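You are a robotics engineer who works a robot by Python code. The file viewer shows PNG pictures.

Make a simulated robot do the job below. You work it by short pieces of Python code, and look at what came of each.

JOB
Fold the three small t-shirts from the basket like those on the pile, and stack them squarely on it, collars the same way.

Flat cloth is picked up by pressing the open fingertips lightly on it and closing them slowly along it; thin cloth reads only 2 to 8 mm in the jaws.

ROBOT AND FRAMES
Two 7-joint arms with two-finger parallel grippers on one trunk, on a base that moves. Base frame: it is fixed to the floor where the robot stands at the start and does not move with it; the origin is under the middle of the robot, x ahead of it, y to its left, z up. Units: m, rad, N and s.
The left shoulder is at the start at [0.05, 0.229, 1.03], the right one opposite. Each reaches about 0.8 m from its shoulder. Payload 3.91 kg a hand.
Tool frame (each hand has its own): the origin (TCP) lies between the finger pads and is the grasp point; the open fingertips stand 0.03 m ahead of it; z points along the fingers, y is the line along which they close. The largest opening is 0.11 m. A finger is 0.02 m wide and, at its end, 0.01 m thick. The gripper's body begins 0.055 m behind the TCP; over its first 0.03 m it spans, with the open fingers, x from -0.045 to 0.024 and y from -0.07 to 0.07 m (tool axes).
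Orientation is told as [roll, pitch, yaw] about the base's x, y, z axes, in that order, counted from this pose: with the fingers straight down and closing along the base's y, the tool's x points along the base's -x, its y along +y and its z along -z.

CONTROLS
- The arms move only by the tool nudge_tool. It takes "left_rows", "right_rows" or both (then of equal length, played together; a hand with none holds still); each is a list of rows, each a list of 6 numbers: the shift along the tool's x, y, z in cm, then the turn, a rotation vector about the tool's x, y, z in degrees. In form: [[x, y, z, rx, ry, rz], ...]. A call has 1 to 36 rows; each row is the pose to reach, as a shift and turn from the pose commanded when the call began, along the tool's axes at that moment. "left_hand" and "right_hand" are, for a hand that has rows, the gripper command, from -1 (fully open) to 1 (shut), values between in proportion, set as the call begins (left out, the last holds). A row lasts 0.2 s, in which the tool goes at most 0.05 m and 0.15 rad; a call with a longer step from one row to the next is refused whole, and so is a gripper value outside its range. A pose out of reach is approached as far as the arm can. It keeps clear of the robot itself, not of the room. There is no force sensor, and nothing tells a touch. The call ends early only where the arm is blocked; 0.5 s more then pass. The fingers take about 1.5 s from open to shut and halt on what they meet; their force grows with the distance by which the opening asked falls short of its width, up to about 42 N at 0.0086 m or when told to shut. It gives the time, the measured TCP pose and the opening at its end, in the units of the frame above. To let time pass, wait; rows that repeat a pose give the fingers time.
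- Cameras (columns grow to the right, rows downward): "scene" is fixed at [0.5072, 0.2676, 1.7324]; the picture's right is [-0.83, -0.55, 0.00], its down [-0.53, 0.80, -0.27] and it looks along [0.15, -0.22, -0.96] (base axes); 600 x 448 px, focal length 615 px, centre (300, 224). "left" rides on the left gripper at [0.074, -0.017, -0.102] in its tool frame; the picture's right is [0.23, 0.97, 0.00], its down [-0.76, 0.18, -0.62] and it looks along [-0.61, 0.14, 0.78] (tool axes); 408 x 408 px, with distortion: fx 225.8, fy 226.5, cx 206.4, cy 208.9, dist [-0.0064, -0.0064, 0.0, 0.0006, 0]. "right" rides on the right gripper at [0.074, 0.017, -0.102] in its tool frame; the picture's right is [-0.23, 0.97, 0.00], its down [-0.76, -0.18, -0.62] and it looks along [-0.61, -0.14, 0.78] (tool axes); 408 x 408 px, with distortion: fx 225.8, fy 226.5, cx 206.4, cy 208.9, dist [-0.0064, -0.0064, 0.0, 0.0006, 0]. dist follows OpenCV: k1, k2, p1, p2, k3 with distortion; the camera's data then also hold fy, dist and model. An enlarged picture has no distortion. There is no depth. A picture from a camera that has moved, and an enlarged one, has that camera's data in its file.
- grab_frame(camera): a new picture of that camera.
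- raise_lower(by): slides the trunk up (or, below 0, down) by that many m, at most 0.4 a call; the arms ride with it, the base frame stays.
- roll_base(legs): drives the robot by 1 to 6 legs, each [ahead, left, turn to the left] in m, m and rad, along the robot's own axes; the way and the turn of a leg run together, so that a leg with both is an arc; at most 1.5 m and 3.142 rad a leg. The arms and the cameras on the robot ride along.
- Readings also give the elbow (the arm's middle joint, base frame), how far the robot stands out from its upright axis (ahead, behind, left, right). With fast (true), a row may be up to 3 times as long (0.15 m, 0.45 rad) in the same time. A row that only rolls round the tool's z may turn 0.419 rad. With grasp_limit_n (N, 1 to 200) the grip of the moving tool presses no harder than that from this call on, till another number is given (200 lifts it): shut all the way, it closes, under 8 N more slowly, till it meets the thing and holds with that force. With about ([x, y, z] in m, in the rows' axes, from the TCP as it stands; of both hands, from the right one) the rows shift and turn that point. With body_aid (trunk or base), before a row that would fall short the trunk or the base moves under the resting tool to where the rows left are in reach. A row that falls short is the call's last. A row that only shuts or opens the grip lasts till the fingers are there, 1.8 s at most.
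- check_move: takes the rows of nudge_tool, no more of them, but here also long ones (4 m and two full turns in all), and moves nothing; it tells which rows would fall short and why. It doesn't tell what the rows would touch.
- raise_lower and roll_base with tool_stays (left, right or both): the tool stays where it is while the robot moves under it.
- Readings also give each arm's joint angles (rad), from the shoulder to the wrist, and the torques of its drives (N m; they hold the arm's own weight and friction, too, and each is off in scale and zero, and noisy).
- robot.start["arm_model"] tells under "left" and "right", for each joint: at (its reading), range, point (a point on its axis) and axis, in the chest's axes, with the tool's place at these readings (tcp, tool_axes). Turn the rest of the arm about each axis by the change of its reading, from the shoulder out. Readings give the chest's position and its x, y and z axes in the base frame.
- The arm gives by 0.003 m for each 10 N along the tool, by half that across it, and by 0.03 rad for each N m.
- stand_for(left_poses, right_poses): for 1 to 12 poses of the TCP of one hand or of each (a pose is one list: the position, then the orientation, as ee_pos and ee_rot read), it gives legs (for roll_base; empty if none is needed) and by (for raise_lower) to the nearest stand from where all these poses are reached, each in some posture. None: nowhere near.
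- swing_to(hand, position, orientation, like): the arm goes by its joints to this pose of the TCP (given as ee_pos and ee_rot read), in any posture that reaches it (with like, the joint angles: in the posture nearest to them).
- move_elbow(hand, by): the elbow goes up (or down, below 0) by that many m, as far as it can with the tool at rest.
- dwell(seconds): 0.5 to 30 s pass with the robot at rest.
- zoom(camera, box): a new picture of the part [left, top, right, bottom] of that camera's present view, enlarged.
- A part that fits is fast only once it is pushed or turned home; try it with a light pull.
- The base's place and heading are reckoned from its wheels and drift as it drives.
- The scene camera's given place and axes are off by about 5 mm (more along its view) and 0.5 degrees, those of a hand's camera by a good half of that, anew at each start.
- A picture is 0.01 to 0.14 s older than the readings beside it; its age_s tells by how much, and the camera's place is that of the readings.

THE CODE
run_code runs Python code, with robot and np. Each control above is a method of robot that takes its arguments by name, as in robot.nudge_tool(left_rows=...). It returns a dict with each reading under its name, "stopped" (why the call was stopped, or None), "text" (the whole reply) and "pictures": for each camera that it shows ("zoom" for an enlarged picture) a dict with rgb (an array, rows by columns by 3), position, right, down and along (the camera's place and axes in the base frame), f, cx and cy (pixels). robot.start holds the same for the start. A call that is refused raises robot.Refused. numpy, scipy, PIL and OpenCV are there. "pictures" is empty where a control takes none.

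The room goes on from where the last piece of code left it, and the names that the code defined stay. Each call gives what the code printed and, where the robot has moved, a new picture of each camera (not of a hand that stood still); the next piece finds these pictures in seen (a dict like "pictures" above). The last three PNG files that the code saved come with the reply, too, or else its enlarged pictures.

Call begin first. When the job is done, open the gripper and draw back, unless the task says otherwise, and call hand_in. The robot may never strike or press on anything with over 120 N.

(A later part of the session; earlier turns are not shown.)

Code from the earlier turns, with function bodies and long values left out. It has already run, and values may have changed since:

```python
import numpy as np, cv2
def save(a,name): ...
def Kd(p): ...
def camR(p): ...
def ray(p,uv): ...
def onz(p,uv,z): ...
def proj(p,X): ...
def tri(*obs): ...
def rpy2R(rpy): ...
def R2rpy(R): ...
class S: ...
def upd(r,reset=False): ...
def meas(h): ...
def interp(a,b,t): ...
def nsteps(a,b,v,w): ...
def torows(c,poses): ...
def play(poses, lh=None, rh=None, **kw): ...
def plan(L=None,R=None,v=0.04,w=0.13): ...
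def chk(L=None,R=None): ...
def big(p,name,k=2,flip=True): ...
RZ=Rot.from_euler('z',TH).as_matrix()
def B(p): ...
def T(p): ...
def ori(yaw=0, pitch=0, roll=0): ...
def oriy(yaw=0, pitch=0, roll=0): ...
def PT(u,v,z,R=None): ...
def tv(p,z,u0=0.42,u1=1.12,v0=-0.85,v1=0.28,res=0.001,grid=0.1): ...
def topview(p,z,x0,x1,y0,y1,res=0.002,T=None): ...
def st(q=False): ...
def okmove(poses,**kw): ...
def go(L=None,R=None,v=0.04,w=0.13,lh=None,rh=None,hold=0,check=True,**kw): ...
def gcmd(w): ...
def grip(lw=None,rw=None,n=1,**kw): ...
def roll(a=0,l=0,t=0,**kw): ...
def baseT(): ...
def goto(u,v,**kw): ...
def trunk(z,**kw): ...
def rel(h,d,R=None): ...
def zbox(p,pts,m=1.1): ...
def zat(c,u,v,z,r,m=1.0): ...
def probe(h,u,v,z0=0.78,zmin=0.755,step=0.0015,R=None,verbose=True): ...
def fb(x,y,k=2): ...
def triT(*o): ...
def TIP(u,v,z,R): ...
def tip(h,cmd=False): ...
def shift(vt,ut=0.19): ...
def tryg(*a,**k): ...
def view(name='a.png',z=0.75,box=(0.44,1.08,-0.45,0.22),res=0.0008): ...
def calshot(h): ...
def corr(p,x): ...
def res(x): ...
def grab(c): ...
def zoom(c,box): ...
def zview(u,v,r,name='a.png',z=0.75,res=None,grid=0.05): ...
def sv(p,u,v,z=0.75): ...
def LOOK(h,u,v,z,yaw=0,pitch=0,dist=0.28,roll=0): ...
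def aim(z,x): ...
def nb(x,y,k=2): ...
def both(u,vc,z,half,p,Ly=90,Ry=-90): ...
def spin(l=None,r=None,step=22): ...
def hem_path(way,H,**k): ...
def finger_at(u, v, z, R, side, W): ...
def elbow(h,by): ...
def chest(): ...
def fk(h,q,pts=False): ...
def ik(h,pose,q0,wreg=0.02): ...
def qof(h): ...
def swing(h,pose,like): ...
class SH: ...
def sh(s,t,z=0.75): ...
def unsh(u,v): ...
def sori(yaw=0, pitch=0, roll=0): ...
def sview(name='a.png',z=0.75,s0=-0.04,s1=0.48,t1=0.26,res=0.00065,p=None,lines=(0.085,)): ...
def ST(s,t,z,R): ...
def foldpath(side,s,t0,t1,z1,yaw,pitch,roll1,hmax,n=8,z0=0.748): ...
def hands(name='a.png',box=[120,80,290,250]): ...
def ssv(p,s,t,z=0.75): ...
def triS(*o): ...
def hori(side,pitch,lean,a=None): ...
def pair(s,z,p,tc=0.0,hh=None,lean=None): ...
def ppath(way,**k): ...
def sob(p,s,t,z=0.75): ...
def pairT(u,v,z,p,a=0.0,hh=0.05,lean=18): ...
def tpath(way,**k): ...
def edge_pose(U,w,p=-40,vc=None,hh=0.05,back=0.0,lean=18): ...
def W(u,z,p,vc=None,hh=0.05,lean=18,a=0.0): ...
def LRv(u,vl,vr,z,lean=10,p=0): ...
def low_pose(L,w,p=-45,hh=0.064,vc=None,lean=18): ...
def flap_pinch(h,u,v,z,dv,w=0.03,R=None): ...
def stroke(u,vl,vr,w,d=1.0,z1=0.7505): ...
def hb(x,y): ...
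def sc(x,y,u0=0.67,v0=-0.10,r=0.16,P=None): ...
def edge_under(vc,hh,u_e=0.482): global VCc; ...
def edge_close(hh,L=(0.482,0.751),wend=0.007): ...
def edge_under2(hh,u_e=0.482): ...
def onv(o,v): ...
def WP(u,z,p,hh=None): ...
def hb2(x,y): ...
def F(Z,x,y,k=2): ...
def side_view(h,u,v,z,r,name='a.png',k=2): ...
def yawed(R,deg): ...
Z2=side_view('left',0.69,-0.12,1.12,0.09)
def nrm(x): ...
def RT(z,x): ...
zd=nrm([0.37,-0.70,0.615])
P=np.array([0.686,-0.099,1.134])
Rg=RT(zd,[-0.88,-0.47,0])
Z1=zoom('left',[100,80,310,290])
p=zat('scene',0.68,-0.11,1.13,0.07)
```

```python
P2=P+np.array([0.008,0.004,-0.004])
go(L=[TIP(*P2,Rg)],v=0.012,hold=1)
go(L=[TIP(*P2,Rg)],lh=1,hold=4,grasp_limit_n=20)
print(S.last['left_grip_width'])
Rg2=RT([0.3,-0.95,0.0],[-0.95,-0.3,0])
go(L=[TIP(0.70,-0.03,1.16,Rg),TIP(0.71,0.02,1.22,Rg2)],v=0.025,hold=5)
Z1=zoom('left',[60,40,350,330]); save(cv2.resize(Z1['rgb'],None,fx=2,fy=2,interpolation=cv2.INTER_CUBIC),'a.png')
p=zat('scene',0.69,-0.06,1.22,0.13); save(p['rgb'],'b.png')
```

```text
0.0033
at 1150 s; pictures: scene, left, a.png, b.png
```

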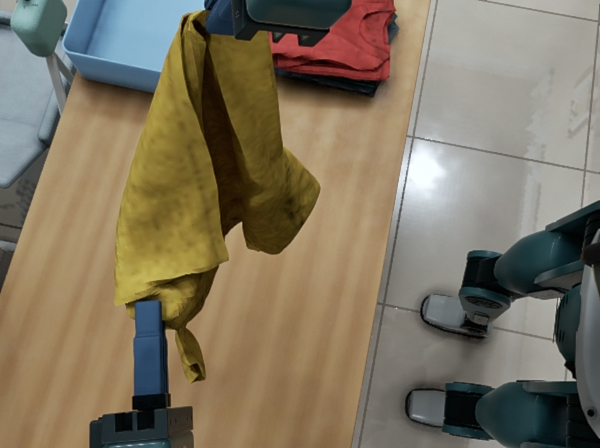

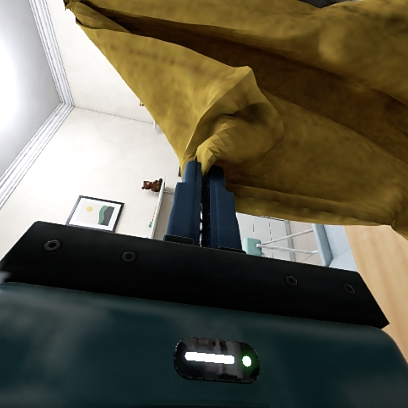

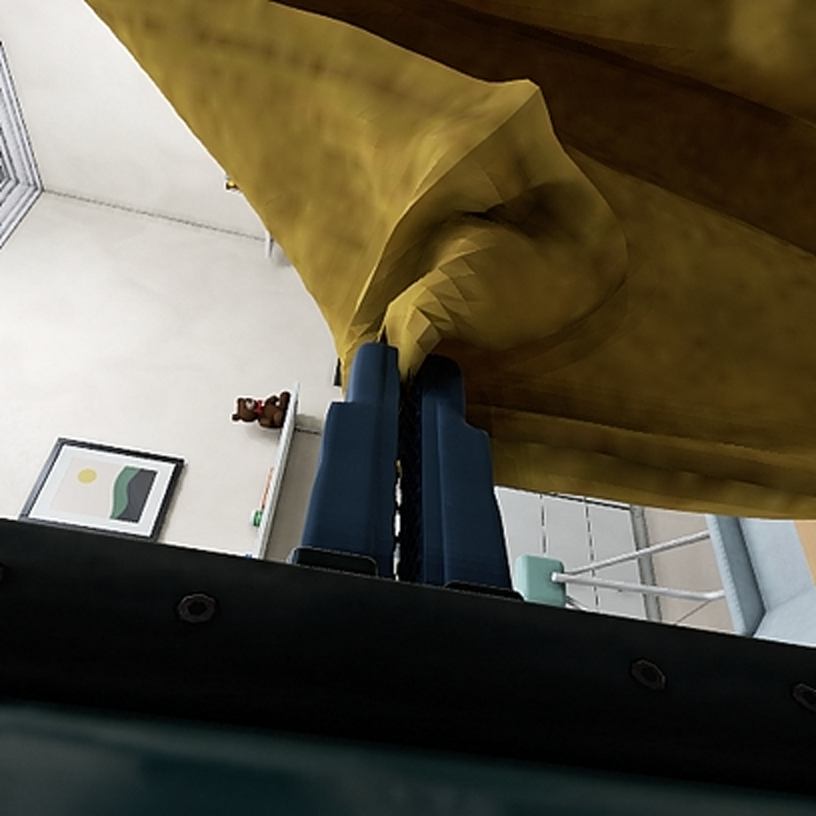

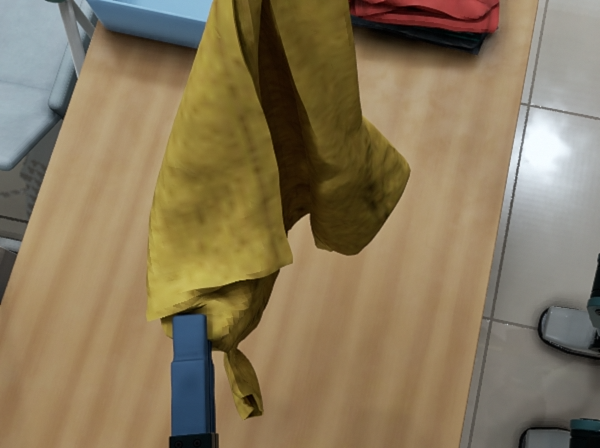

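```python
go(L=TIP(0.80,0.025,1.22,ori(0,-35,-20)),R=TIP(0.78,-0.22,1.26,ori(90,-35)),v=0.03,w=0.1,hold=5)
print(tip('left'),tip('right'),S.last['left_grip_width'],S.last['right_grip_width'])
p=zat('scene',0.78,-0.10,1.05,0.22); save(p['rgb'],'b.png')
```

```text
[0.8019 0.0263 1.2206] [ 0.7795 -0.2181  1.2588] 0.0029 0.0029
at 1156 s; pictures: scene, right, left, b.png
```

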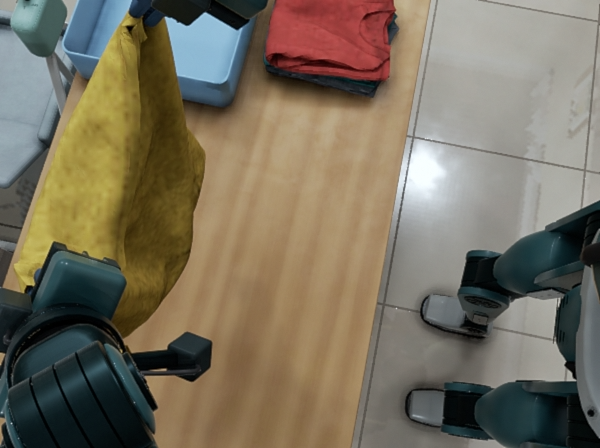

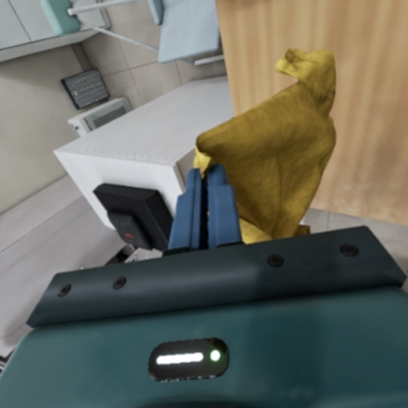

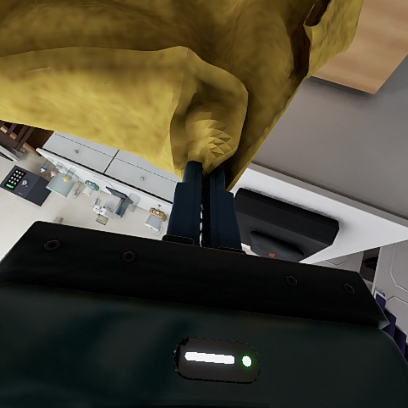

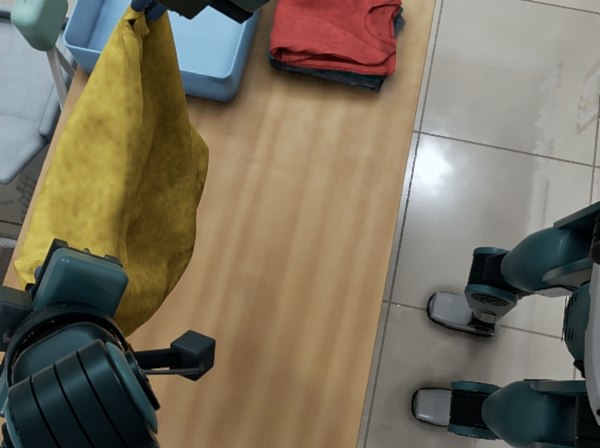

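```python
way=[(0.92,1.19,-45),(0.85,1.115,-42),(0.74,0.99,-35),(0.62,0.855,-25),(0.55,0.785,-20),(0.525,0.76,-15)]
def Lw(u,z,p):
    k=np.clip((1.19-z)/0.43,0,1)
    return TIP(u+0.06*k,0.035,z-0.05*(1-k),ori(0,p,-15))
def Rw(u,z,p): return TIP(u,-0.225,z,ori(90,p))
go(L=Lw(*way[0]),R=Rw(*way[0]),v=0.03)
keep=dict(S.cmd); trunk(1.2,tool_stays='both'); S.cmd.update(keep)
go(L=Lw(*way[0]),R=Rw(*way[0]),hold=4)
go(L=[Lw(*w) for w in way[1:]],R=[Rw(*w) for w in way[1:]],v=0.046,hold=1)
grip(0.025,0.025,n=3,grasp_limit_n=200)
go(L=[TIP(0.55,0.04,0.80,ori(0,-10,-10)),TIP(0.56,0.22,0.95,ori(-45,0))],R=[TIP(0.495,-0.23,0.80,ori(90,-10)),TIP(0.56,-0.40,0.97,ori(90,0))],v=0.04)
p=zview(0.73,-0.10,0.28,'c.png')
```

```text
at 1170 s; pictures: scene, right, left, c.png
```

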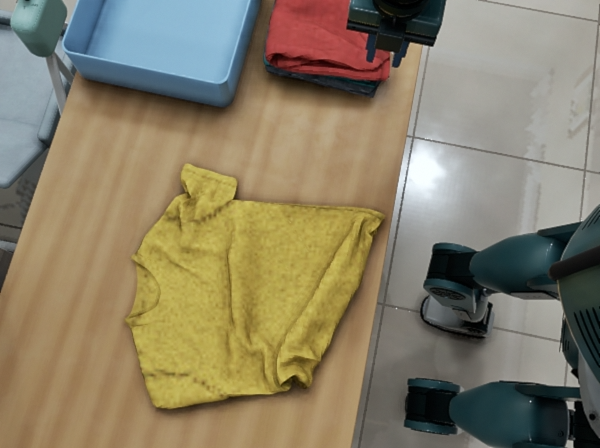

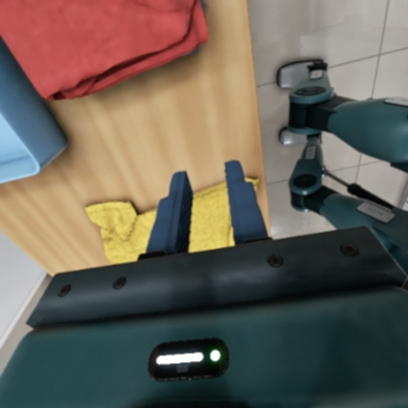

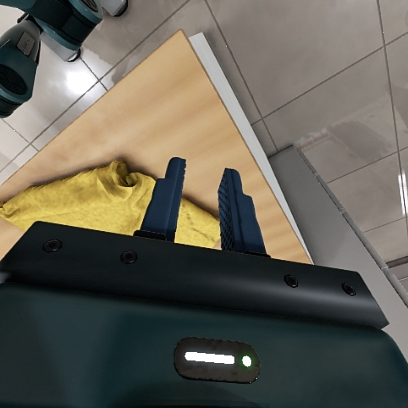

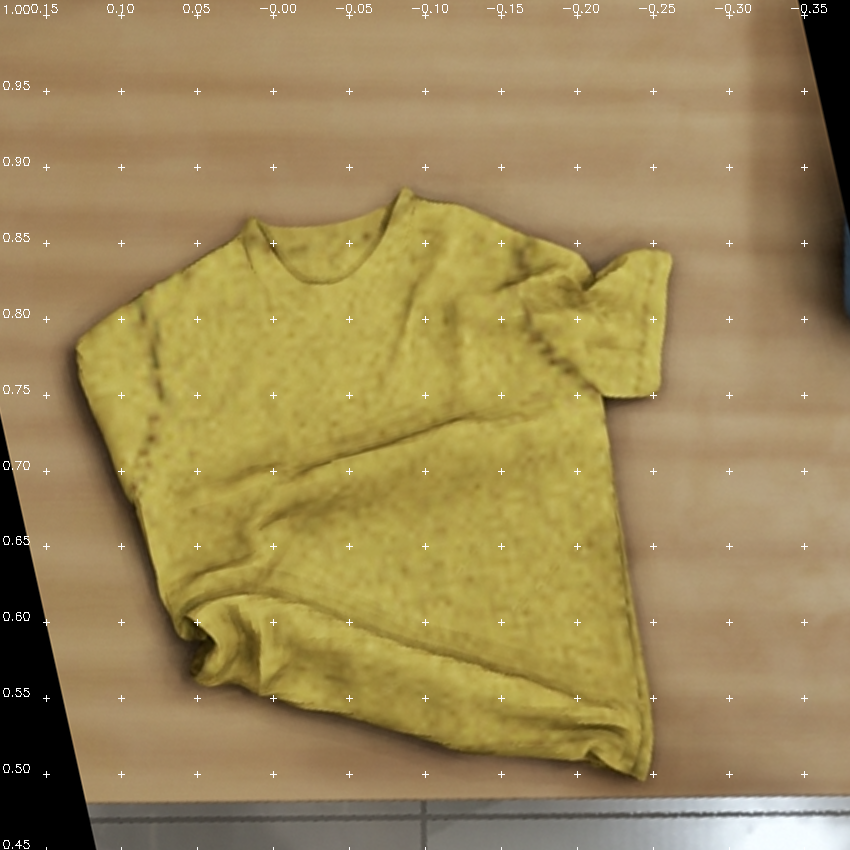

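```python
trunk(1.02)
RLs=hori(1,0,18,np.radians(35)); RRs=hori(-1,0,18,np.radians(-23))
PL=np.array([0.803,0.086]); PR=np.array([0.837,-0.174])
go(L=TIP(*PL,0.80,RLs),R=TIP(*PR,0.80,RRs),v=0.045,lh=gcmd(0.042),rh=gcmd(0.042))
go(L=TIP(*PL,0.7435,RLs),R=TIP(*PR,0.7435,RRs),v=0.012,hold=1)
ZL,ZR=hands('a.png',[100,60,320,280]); print(tip('left'),tip('right'))
```

```text
[0.8023 0.0854 0.7451] [ 0.8383 -0.1727  0.745 ]
at 1177 s; pictures: scene, right, left, a.png
```

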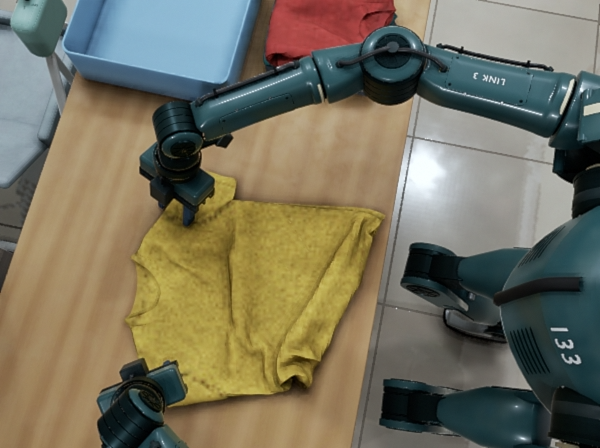

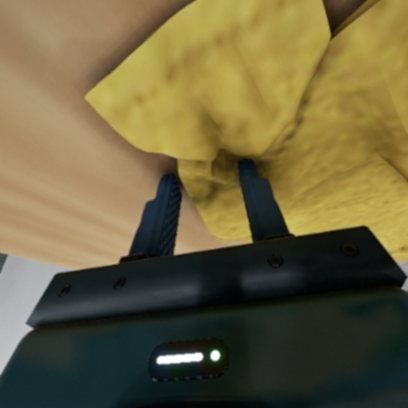

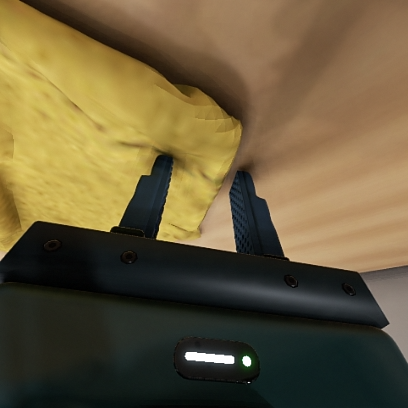

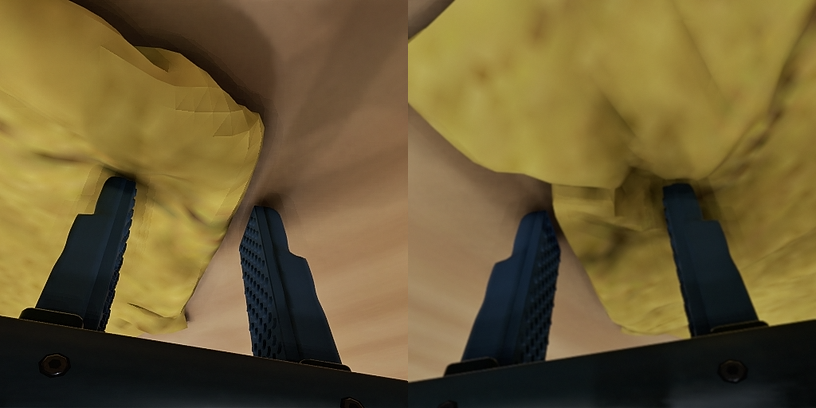

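```python
dL=-0.006*np.array([np.cos(np.radians(35)),np.sin(np.radians(35))]); dR=-0.006*np.array([np.cos(np.radians(-23)),np.sin(np.radians(-23))])
go(L=TIP(*(PL+dL),0.744,RLs),R=TIP(*(PR+dR),0.744,RRs),v=0.002,lh=1,rh=1,hold=3,grasp_limit_n=25)
go(L=TIP(*(PL+dL),0.78,RLs),R=TIP(*(PR+dR),0.78,RRs),v=0.015,hold=1)
print(S.last['left_grip_width'],S.last['right_grip_width'])
ZL,ZR=hands('a.png',[100,60,320,280])
VCc=-0.07; HS=0.128
tpath([W(0.78,0.95,-10,hh=HS)],v=0.04)
trunk(1.22)
VCc=-0.10
tpath([W(0.80,1.26,-30,hh=HS)],v=0.04,hold=6)
print(S.last['left_grip_width'],S.last['right_grip_width'])
```

```text
0.003 0.0034
0.003 0.0033
at 1188 s; pictures: scene, right, left, a.png
```

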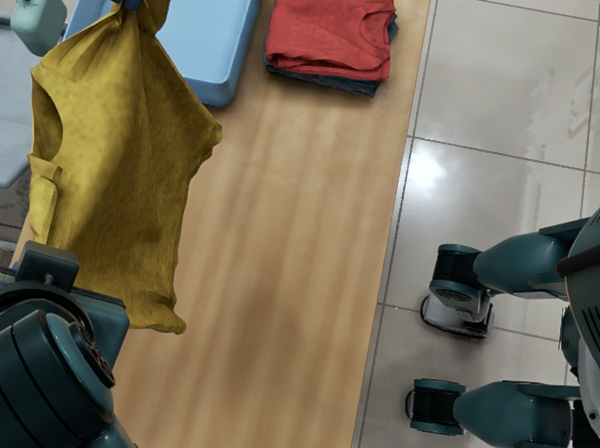

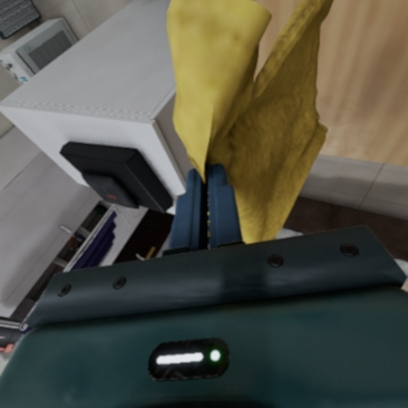

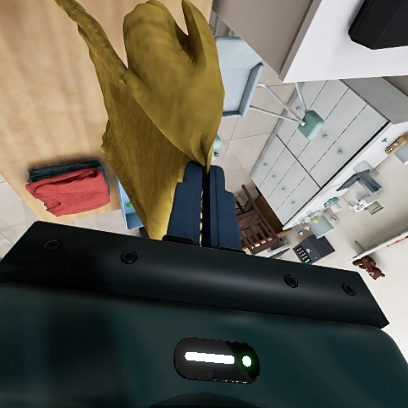

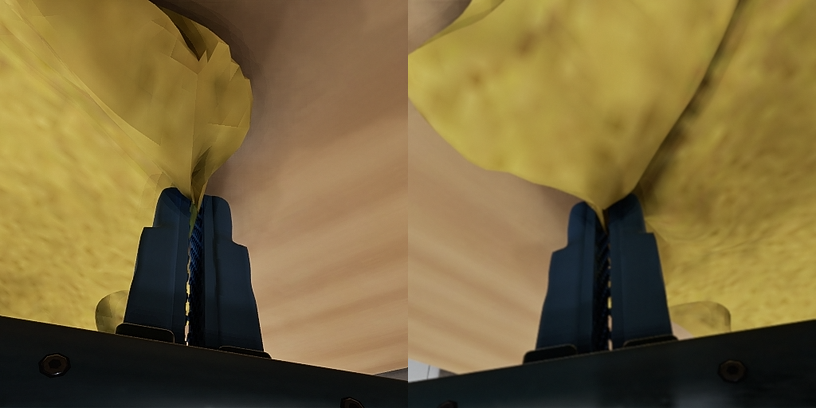

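```python
def shake(dz=0.07,n=2,du=0.0):
    out={}
    for h in ('left','right'):
        R=S.cmd[h][1]; d=R.T@(RZ@np.array([du,0,dz]))*100
        rows=[]
        for k in range(n): rows+= [[*map(float,d),0,0,0],[0,0,0,0,0,0]]
        rows+=[[0,0,0,0,0,0]]*2
        out[h+'_rows']=rows
    r=robot.nudge_tool(fast=True,**out); S.last=r; return r
print(type(S.cmd['left']))
shake(0.09,3)
tpath([W(0.80,1.26,-30,hh=HS)],hold=8)
print(S.last['left_grip_width'],S.last['right_grip_width'])
p=zat('scene',0.80,-0.10,0.95,0.20); save(p['rgb'],'b.png')
```

```text
<class 'tuple'>
0.003 0.0033
at 1194 s; pictures: scene, right, b.png
```

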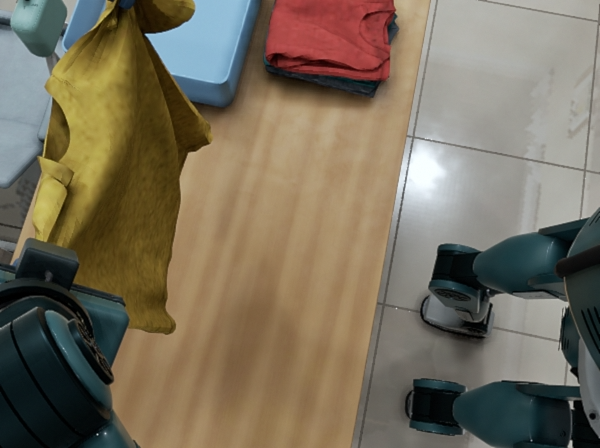

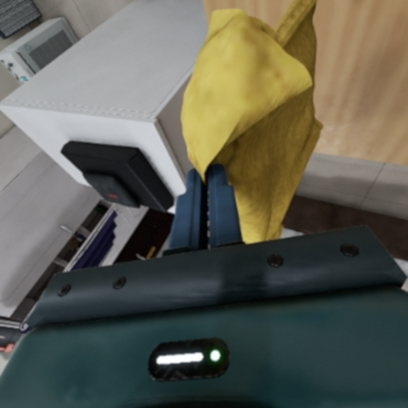

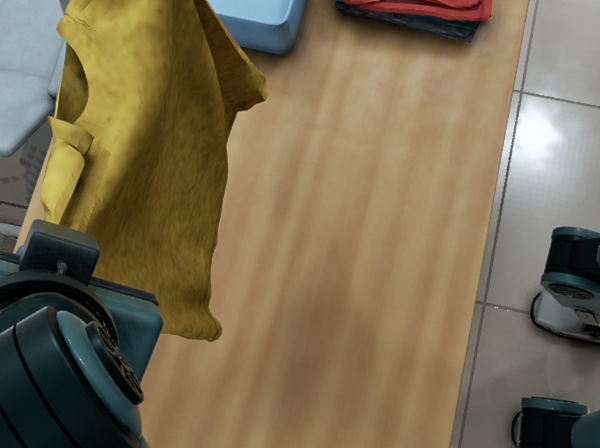

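```python
tpath([W(0.955,1.16,-48,hh=HS,lean=12)],v=0.03,hold=6)
tpath([W(0.87,1.085,-44,hh=HS,lean=12),W(0.745,0.962,-36,hh=HS,lean=14),W(0.625,0.838,-28,hh=HS),W(0.56,0.777,-24,hh=HS),W(0.53,0.755,-22,hh=HS)],v=0.046,hold=2)
p=zview(0.72,-0.10,0.28,'c.png')
```

```text
at 1200 s; pictures: scene, right, left, c.png
```

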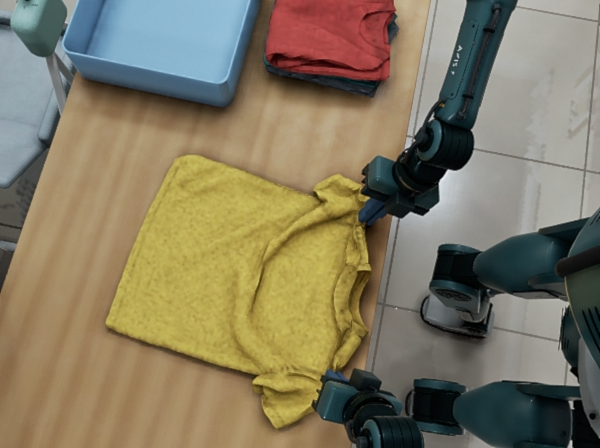

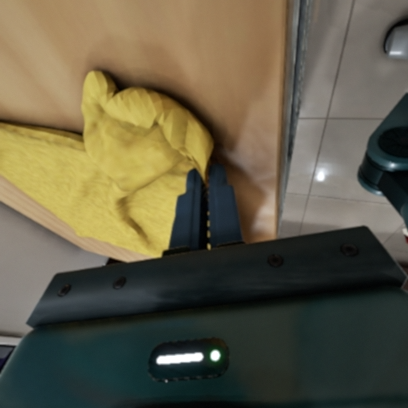

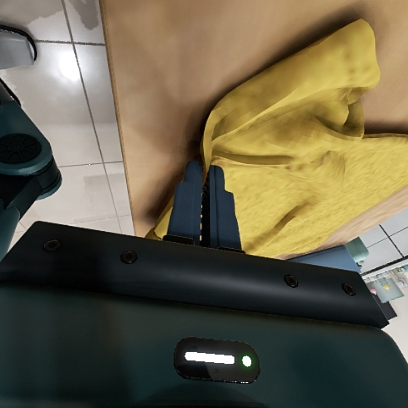

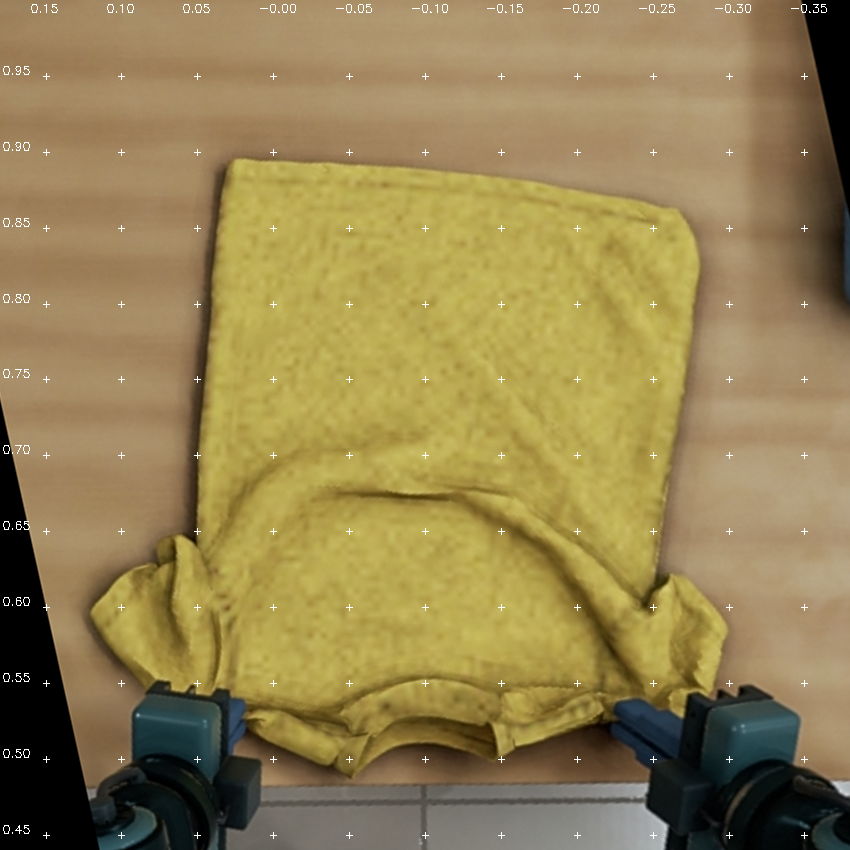

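```python
grip(0.014,0.014,n=3,grasp_limit_n=200)
tpath([W(0.51,0.755,-22,hh=HS+0.004),W(0.495,0.76,-20,hh=HS+0.008),W(0.50,0.82,-10,hh=HS+0.01)],v=0.012)
tpath([W(0.56,0.93,0,hh=0.29)],v=0.045)
p=zview(0.70,-0.10,0.28,'c.png')
```

```text
at 1210 s; pictures: scene, right, left, c.png
```

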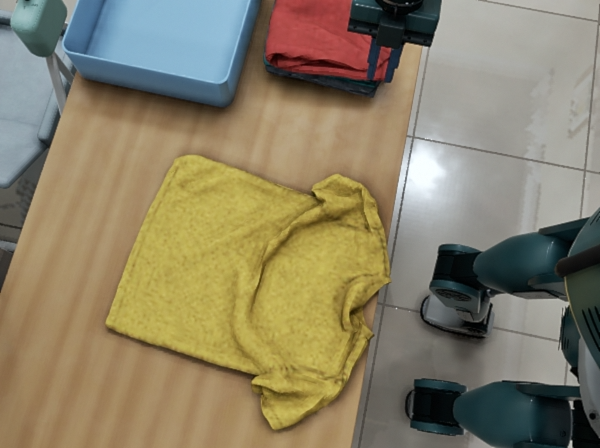

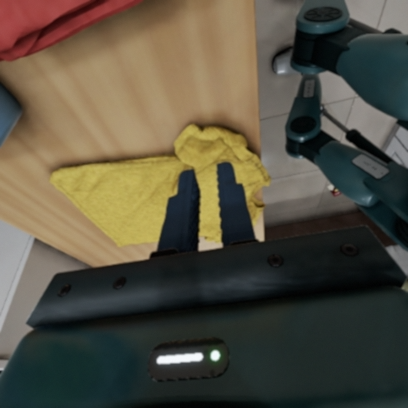

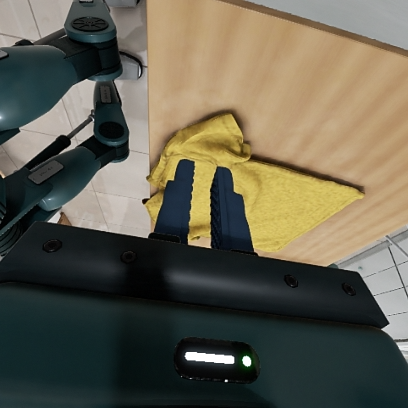

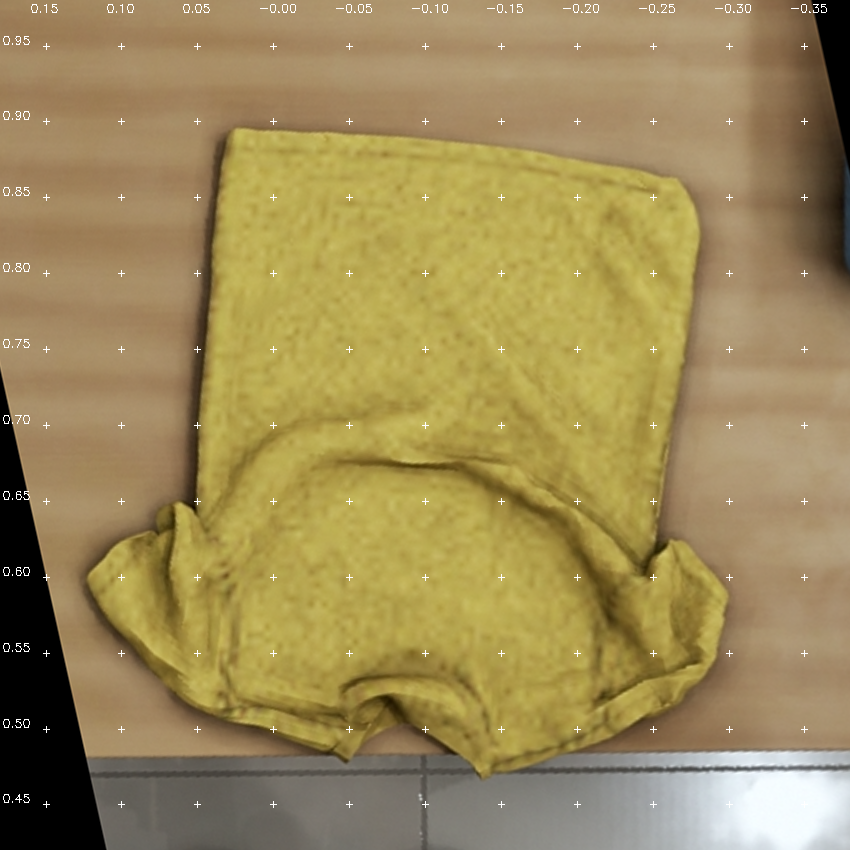

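```python
a0=np.radians(-4)
tpath([(0.585,-0.097,0.80,0,a0,0.062,12)],v=0.045,lh=gcmd(0.06),rh=gcmd(0.06))
tpath([(0.585,-0.097,0.7435,0,a0,0.062,12)],v=0.012,hold=1)
tpath([(0.548,-0.094,0.7435,0,a0,0.066,12)],v=0.008,hold=1)
tpath([(0.548,-0.094,0.79,0,a0,0.066,12),W(0.56,0.93,0,hh=0.29)],v=0.04)
p=zview(0.68,-0.10,0.28,'c.png')
```

```text
at 1217 s; pictures: scene, right, left, c.png
```

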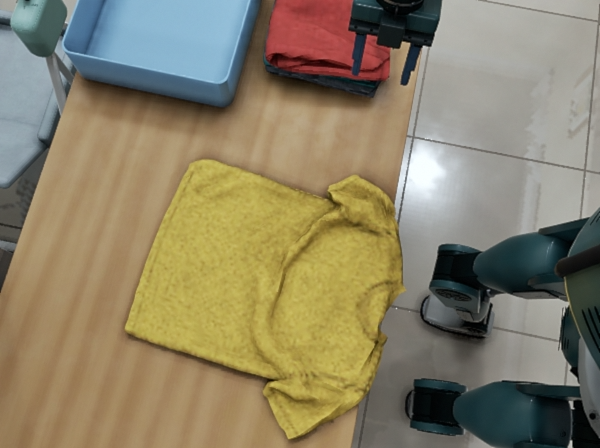

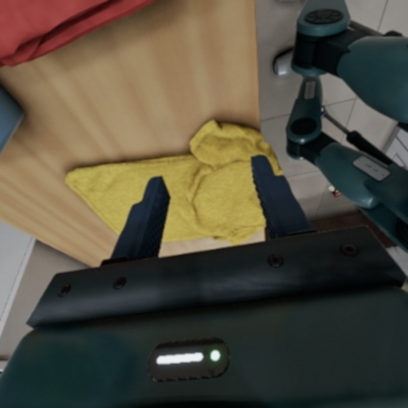

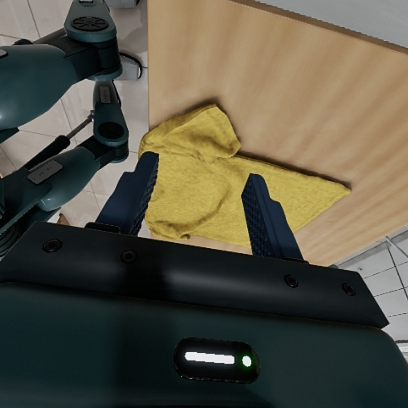

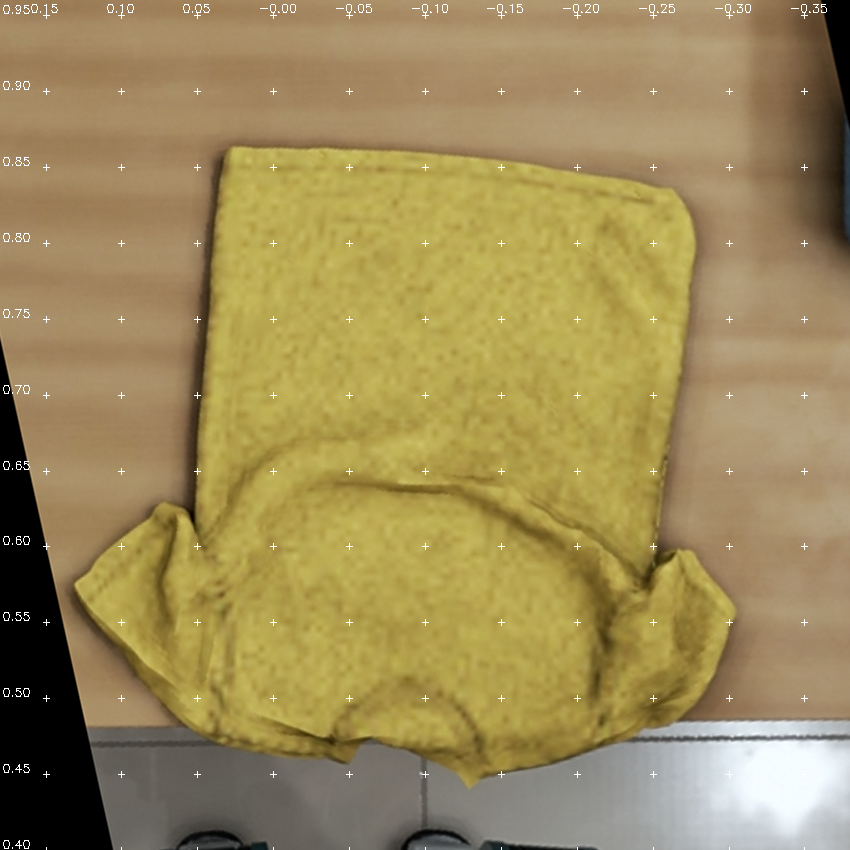

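```python
trunk(1.08)
RF=ori(-184,-30); RN=ori(-4,0)
go(L=[TIP(0.68,0.05,0.88,ori(-140,-15)),TIP(0.735,-0.11,0.80,RF)],R=[TIP(0.56,-0.25,0.88,ori(40,0)),TIP(0.555,-0.095,0.80,RN)],v=0.045,w=0.14,lh=-1,rh=-1)
go(L=TIP(0.735,-0.11,0.7475,RF),R=TIP(0.555,-0.095,0.7425,RN),v=0.012,hold=1)
print(tip('left'),tip('right'))
go(L=TIP(0.763,-0.112,0.7475,RF),v=0.006,hold=1)
go(L=TIP(0.793,-0.114,0.7475,RF),R=TIP(0.585,-0.097,0.7425,RN),v=0.008,hold=1)
go(L=[TIP(0.78,-0.11,0.80,RF),TIP(0.62,0.20,0.93,ori(-140,-10))],R=[TIP(0.585,-0.097,0.80,RN),TIP(0.57,-0.40,0.95,ori(40,0))],v=0.045)
p=zview(0.70,-0.10,0.28,'c.png')
```

```text
Traceback (most recent call last):
  File "code237", line 3, in <module>
    go(L=[TIP(0.68,0.05,0.88,ori(-140,-15)),TIP(0.735,-0.11,0.80,RF)],R=[TIP(0.56,-0.25,0.88,ori(40,0)),TIP(0.555,-0.095,0.80,RN)],v=0.045,w=0.14,lh=-1,rh=-1)
    ~~^^^^^^^^^^^^^^^^^^^^^^^^^^^^^^^^^^^^^^^^^^^^^^^^^^^^^^^^^^^^^^^^^^^^^^^^^^^^^^^^^^^^^^^^^^^^^^^^^^^^^^^^^^^^^^^^^^^^^^^^^^^^^^^^^^^^^^^^^^^^^^^^^^^^^^^^
RuntimeError: not moved: left hand would fall short: row 14 (row 14: the arm would meet the other arm; short by 0.029 m and 0.122 rad; another posture of the arm reaches the last pose; with body_aid the robot looks for a place from which the rows are in reach)
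right hand would fall short: row 14 (row 14: the arm would meet the other arm; short by 0.019 m and 0.087 rad; another posture of the arm reaches the last pose; with body_aid the robot looks for a place from which the rows are in reach)
at 1220 s; pictures: scene, right, left
```

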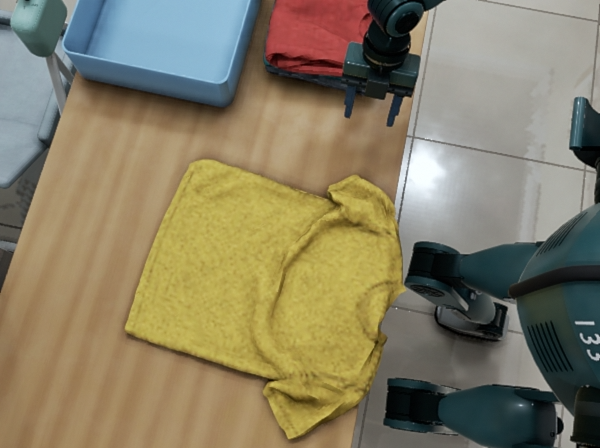

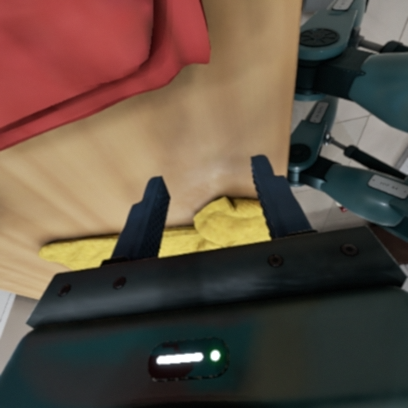

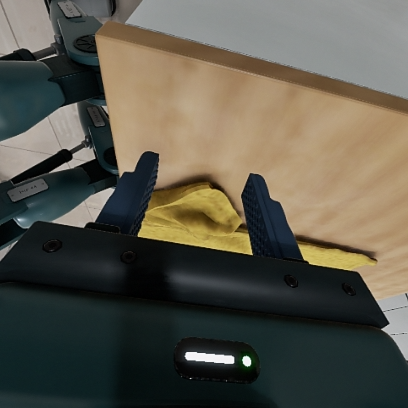

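```python
RF=ori(-184,-10); RN=ori(-4,0)
go(L=TIP(0.60,0.15,0.88,ori(-120,0)),R=TIP(0.56,-0.33,0.88,ori(70,0)),v=0.045,w=0.14,lh=-1,rh=-1)
go(L=[TIP(0.74,0.02,0.86,ori(-160,-8)),TIP(0.785,-0.113,0.80,RF)],R=[TIP(0.56,-0.22,0.86,ori(30,0)),TIP(0.555,-0.095,0.80,RN)],v=0.045,w=0.14)
go(L=TIP(0.785,-0.113,0.7445,RF),R=TIP(0.555,-0.095,0.7425,RN),v=0.012,hold=1)
print(tip('left'),tip('right'))
RF2=ori(-184,-16)
go(L=TIP(0.813,-0.115,0.745,RF2),v=0.006,hold=1)
go(L=TIP(0.843,-0.117,0.7455,ori(-184,-20)),R=TIP(0.585,-0.097,0.7425,RN),v=0.008,hold=1)
go(L=[TIP(0.83,-0.11,0.80,RF2),TIP(0.62,0.20,0.93,ori(-140,-10))],R=[TIP(0.585,-0.097,0.80,RN),TIP(0.57,-0.38,0.95,ori(40,0))],v=0.045)
p=zview(0.70,-0.10,0.28,'c.png')
```

```text
[ 0.7844 -0.1144  0.7457] [ 0.5549 -0.0946  0.7422]
at 1232 s; pictures: scene, right, left, c.png
```

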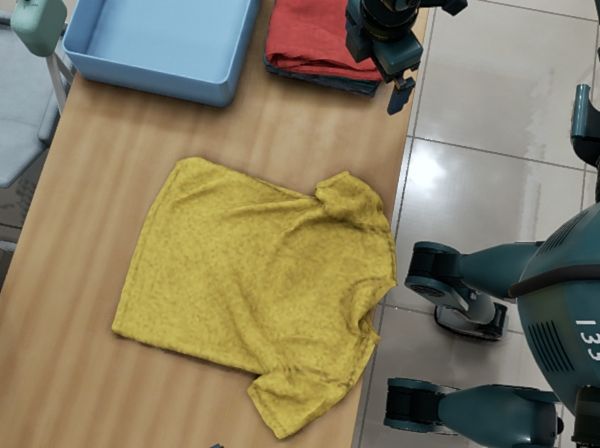

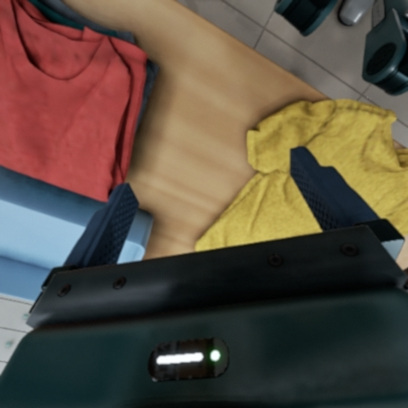

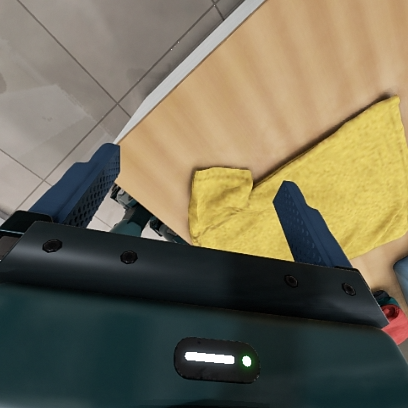

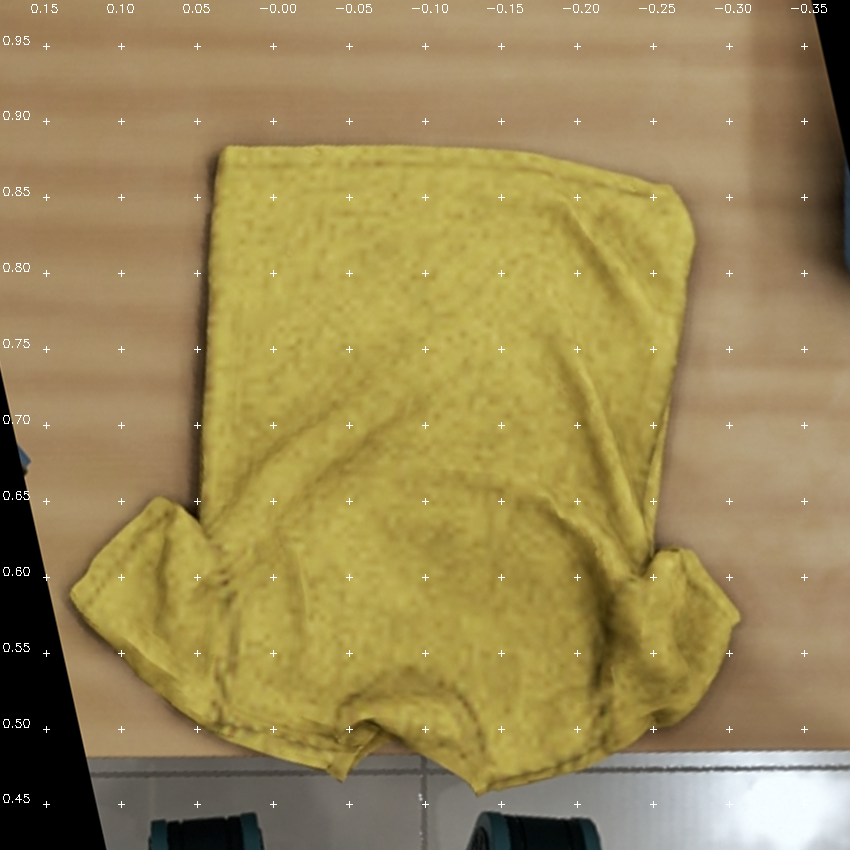

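```python
SH.O=np.array([0.463,-0.090]); SH.a=np.radians(-4.1)
p=sview('a.png',s0=-0.04,s1=0.46,t1=0.25,res=0.0006)
```

```text
at 1232 s; pictures: a.png
```

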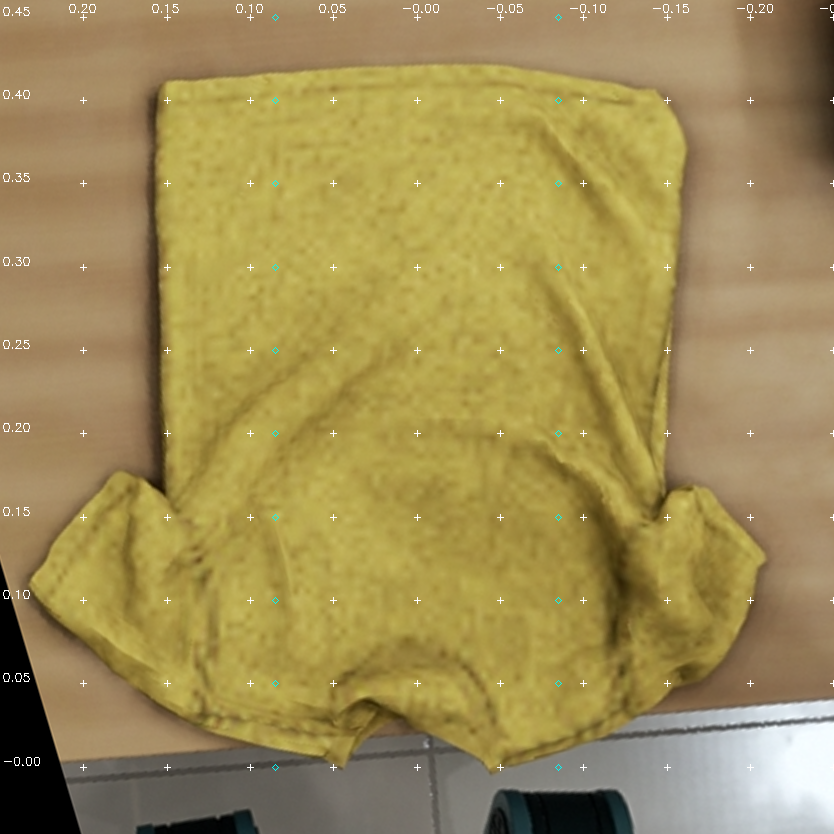

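```python
RFs=sori(180,-30,0); RNs=sori(0,0,0)
go(L=[TIP(0.72,0.16,0.90,ori(-170,-25)),ST(0.385,0.147,0.80,RFs)],v=0.045,w=0.14,lh=gcmd(0.03))
tryg(None,[TIP(0.55,-0.15,0.88,ori(10,0)),ST(0.072,0.172,0.80,RNs)],v=0.045,w=0.14,rh=gcmd(0.034))
print(tip('left'),tip('right'))
```

```text
[0.8593 0.0267 0.7992] [0.5491 0.075  0.7993]
at 1238 s; pictures: scene, right, left
```

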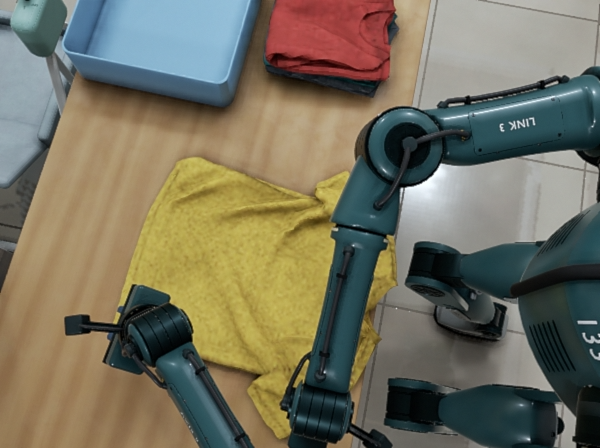

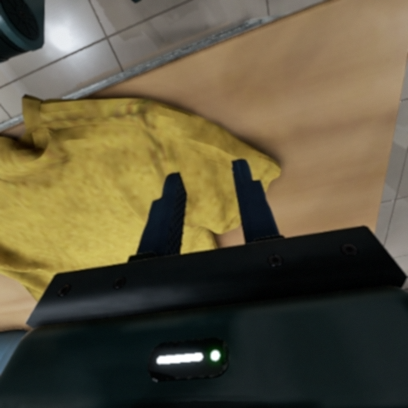

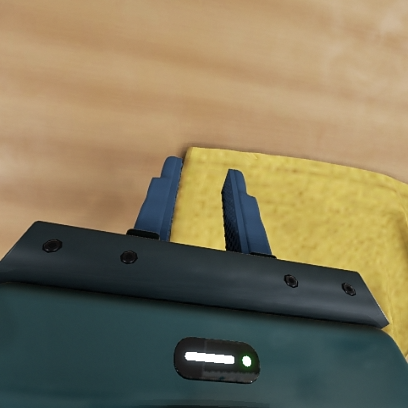

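```python
go(L=ST(0.388,0.147,0.7448,RFs),R=ST(0.072,0.174,0.7425,RNs),v=0.012,hold=1)
ZL,ZR=hands('a.png',[100,60,320,280]); print(tip('left'),tip('right'))
go(L=ST(0.388,0.137,0.7448,RFs),R=ST(0.072,0.164,0.7425,RNs),v=0.003,lh=1,rh=1,hold=3,grasp_limit_n=15)
go(L=ST(0.388,0.134,0.765,RFs),R=ST(0.072,0.160,0.768,RNs),v=0.01,hold=1)
ZL,ZR=hands('b.png',[100,60,320,280]); print(S.last['left_grip_width'],S.last['right_grip_width'])
```

```text
[0.8612 0.0254 0.7457] [0.5462 0.0783 0.742 ]
0.0043 0.0039
at 1243 s; pictures: scene, right, left, a.png, b.png
```

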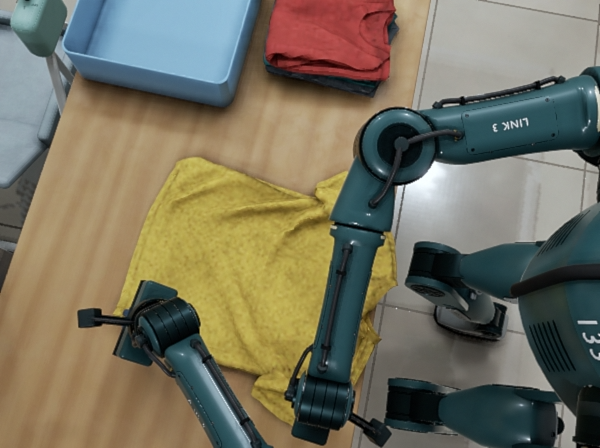

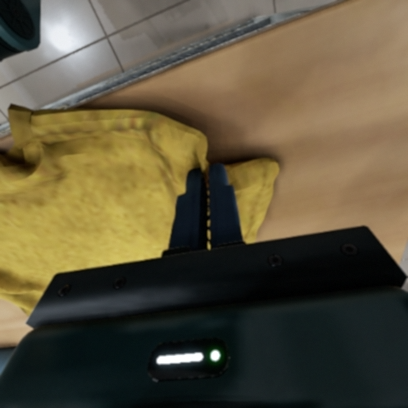

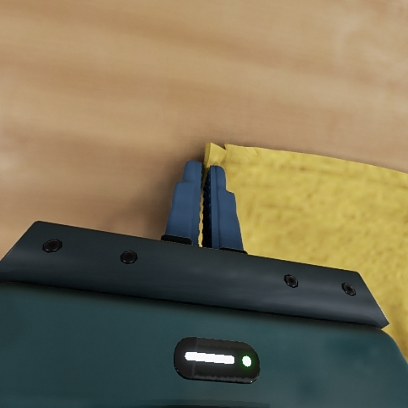

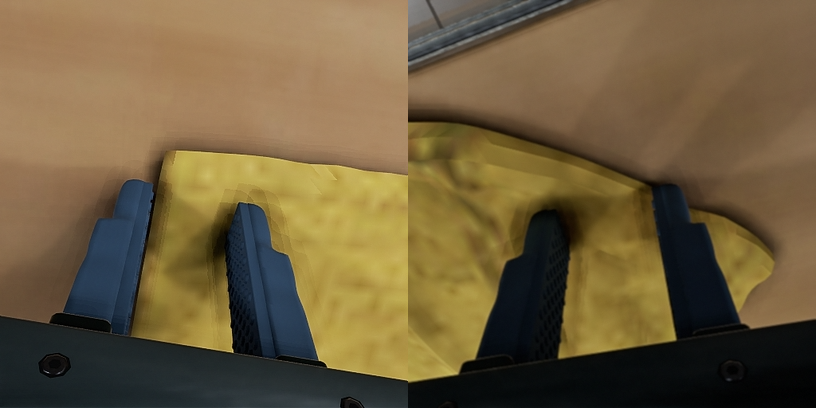

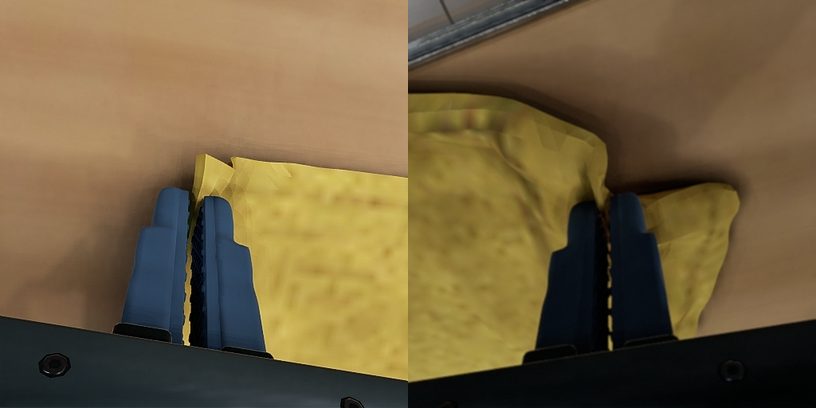

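```python
FP=foldpath(1,0.389,0.134,0.040,0.758,180,-30,25,0.036,z0=0.752); NP=foldpath(1,0.071,0.158,0.012,0.766,0,0,25,0.06,z0=0.752)
tryg(FP,NP,v=0.02,hold=1)
ZL,ZR=hands('a.png',[40,20,368,348]); print(tip('left'),tip('right'))
```

```text
[ 0.8526 -0.0795  0.7582] [ 0.5343 -0.0828  0.7652]
at 1247 s; pictures: scene, right, left, a.png
```

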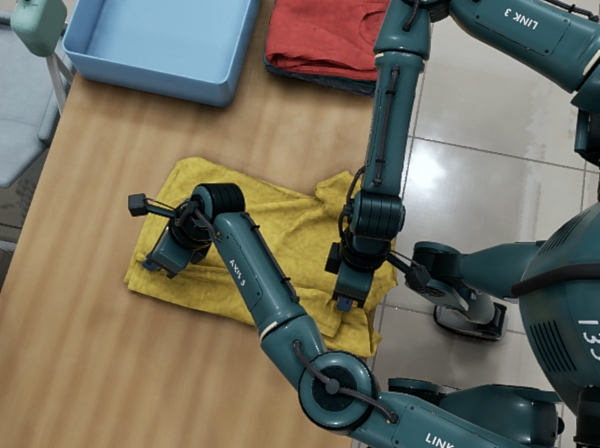

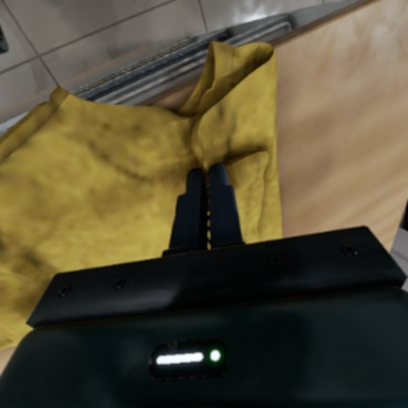

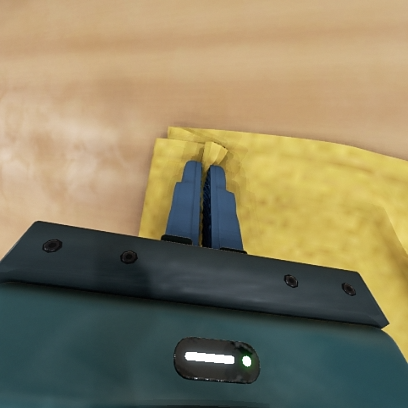

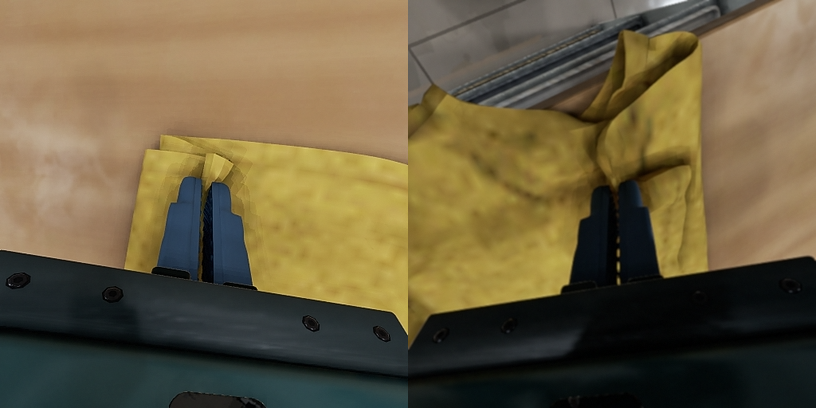

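```python
grip(0.015,0.015,n=3,grasp_limit_n=200)
go(L=[ST(0.389,0.022,0.762,sori(180,-30,20)),ST(0.385,0.005,0.79,sori(180,-30,10))],R=[ST(0.071,0.002,0.775,sori(0,0,20)),ST(0.071,-0.01,0.81,sori(0,0,10))],v=0.012)
go(L=[TIP(0.75,0.08,0.90,ori(-170,-20)),TIP(0.62,0.22,0.93,ori(-100,0))],R=[TIP(0.55,-0.2,0.90,ori(10,0)),TIP(0.57,-0.38,0.95,ori(80,0))],v=0.045,w=0.14)
p=sview('a.png',s0=-0.04,s1=0.46,t1=0.25,res=0.0006)
```

```text
at 1257 s; pictures: scene, right, left, a.png
```

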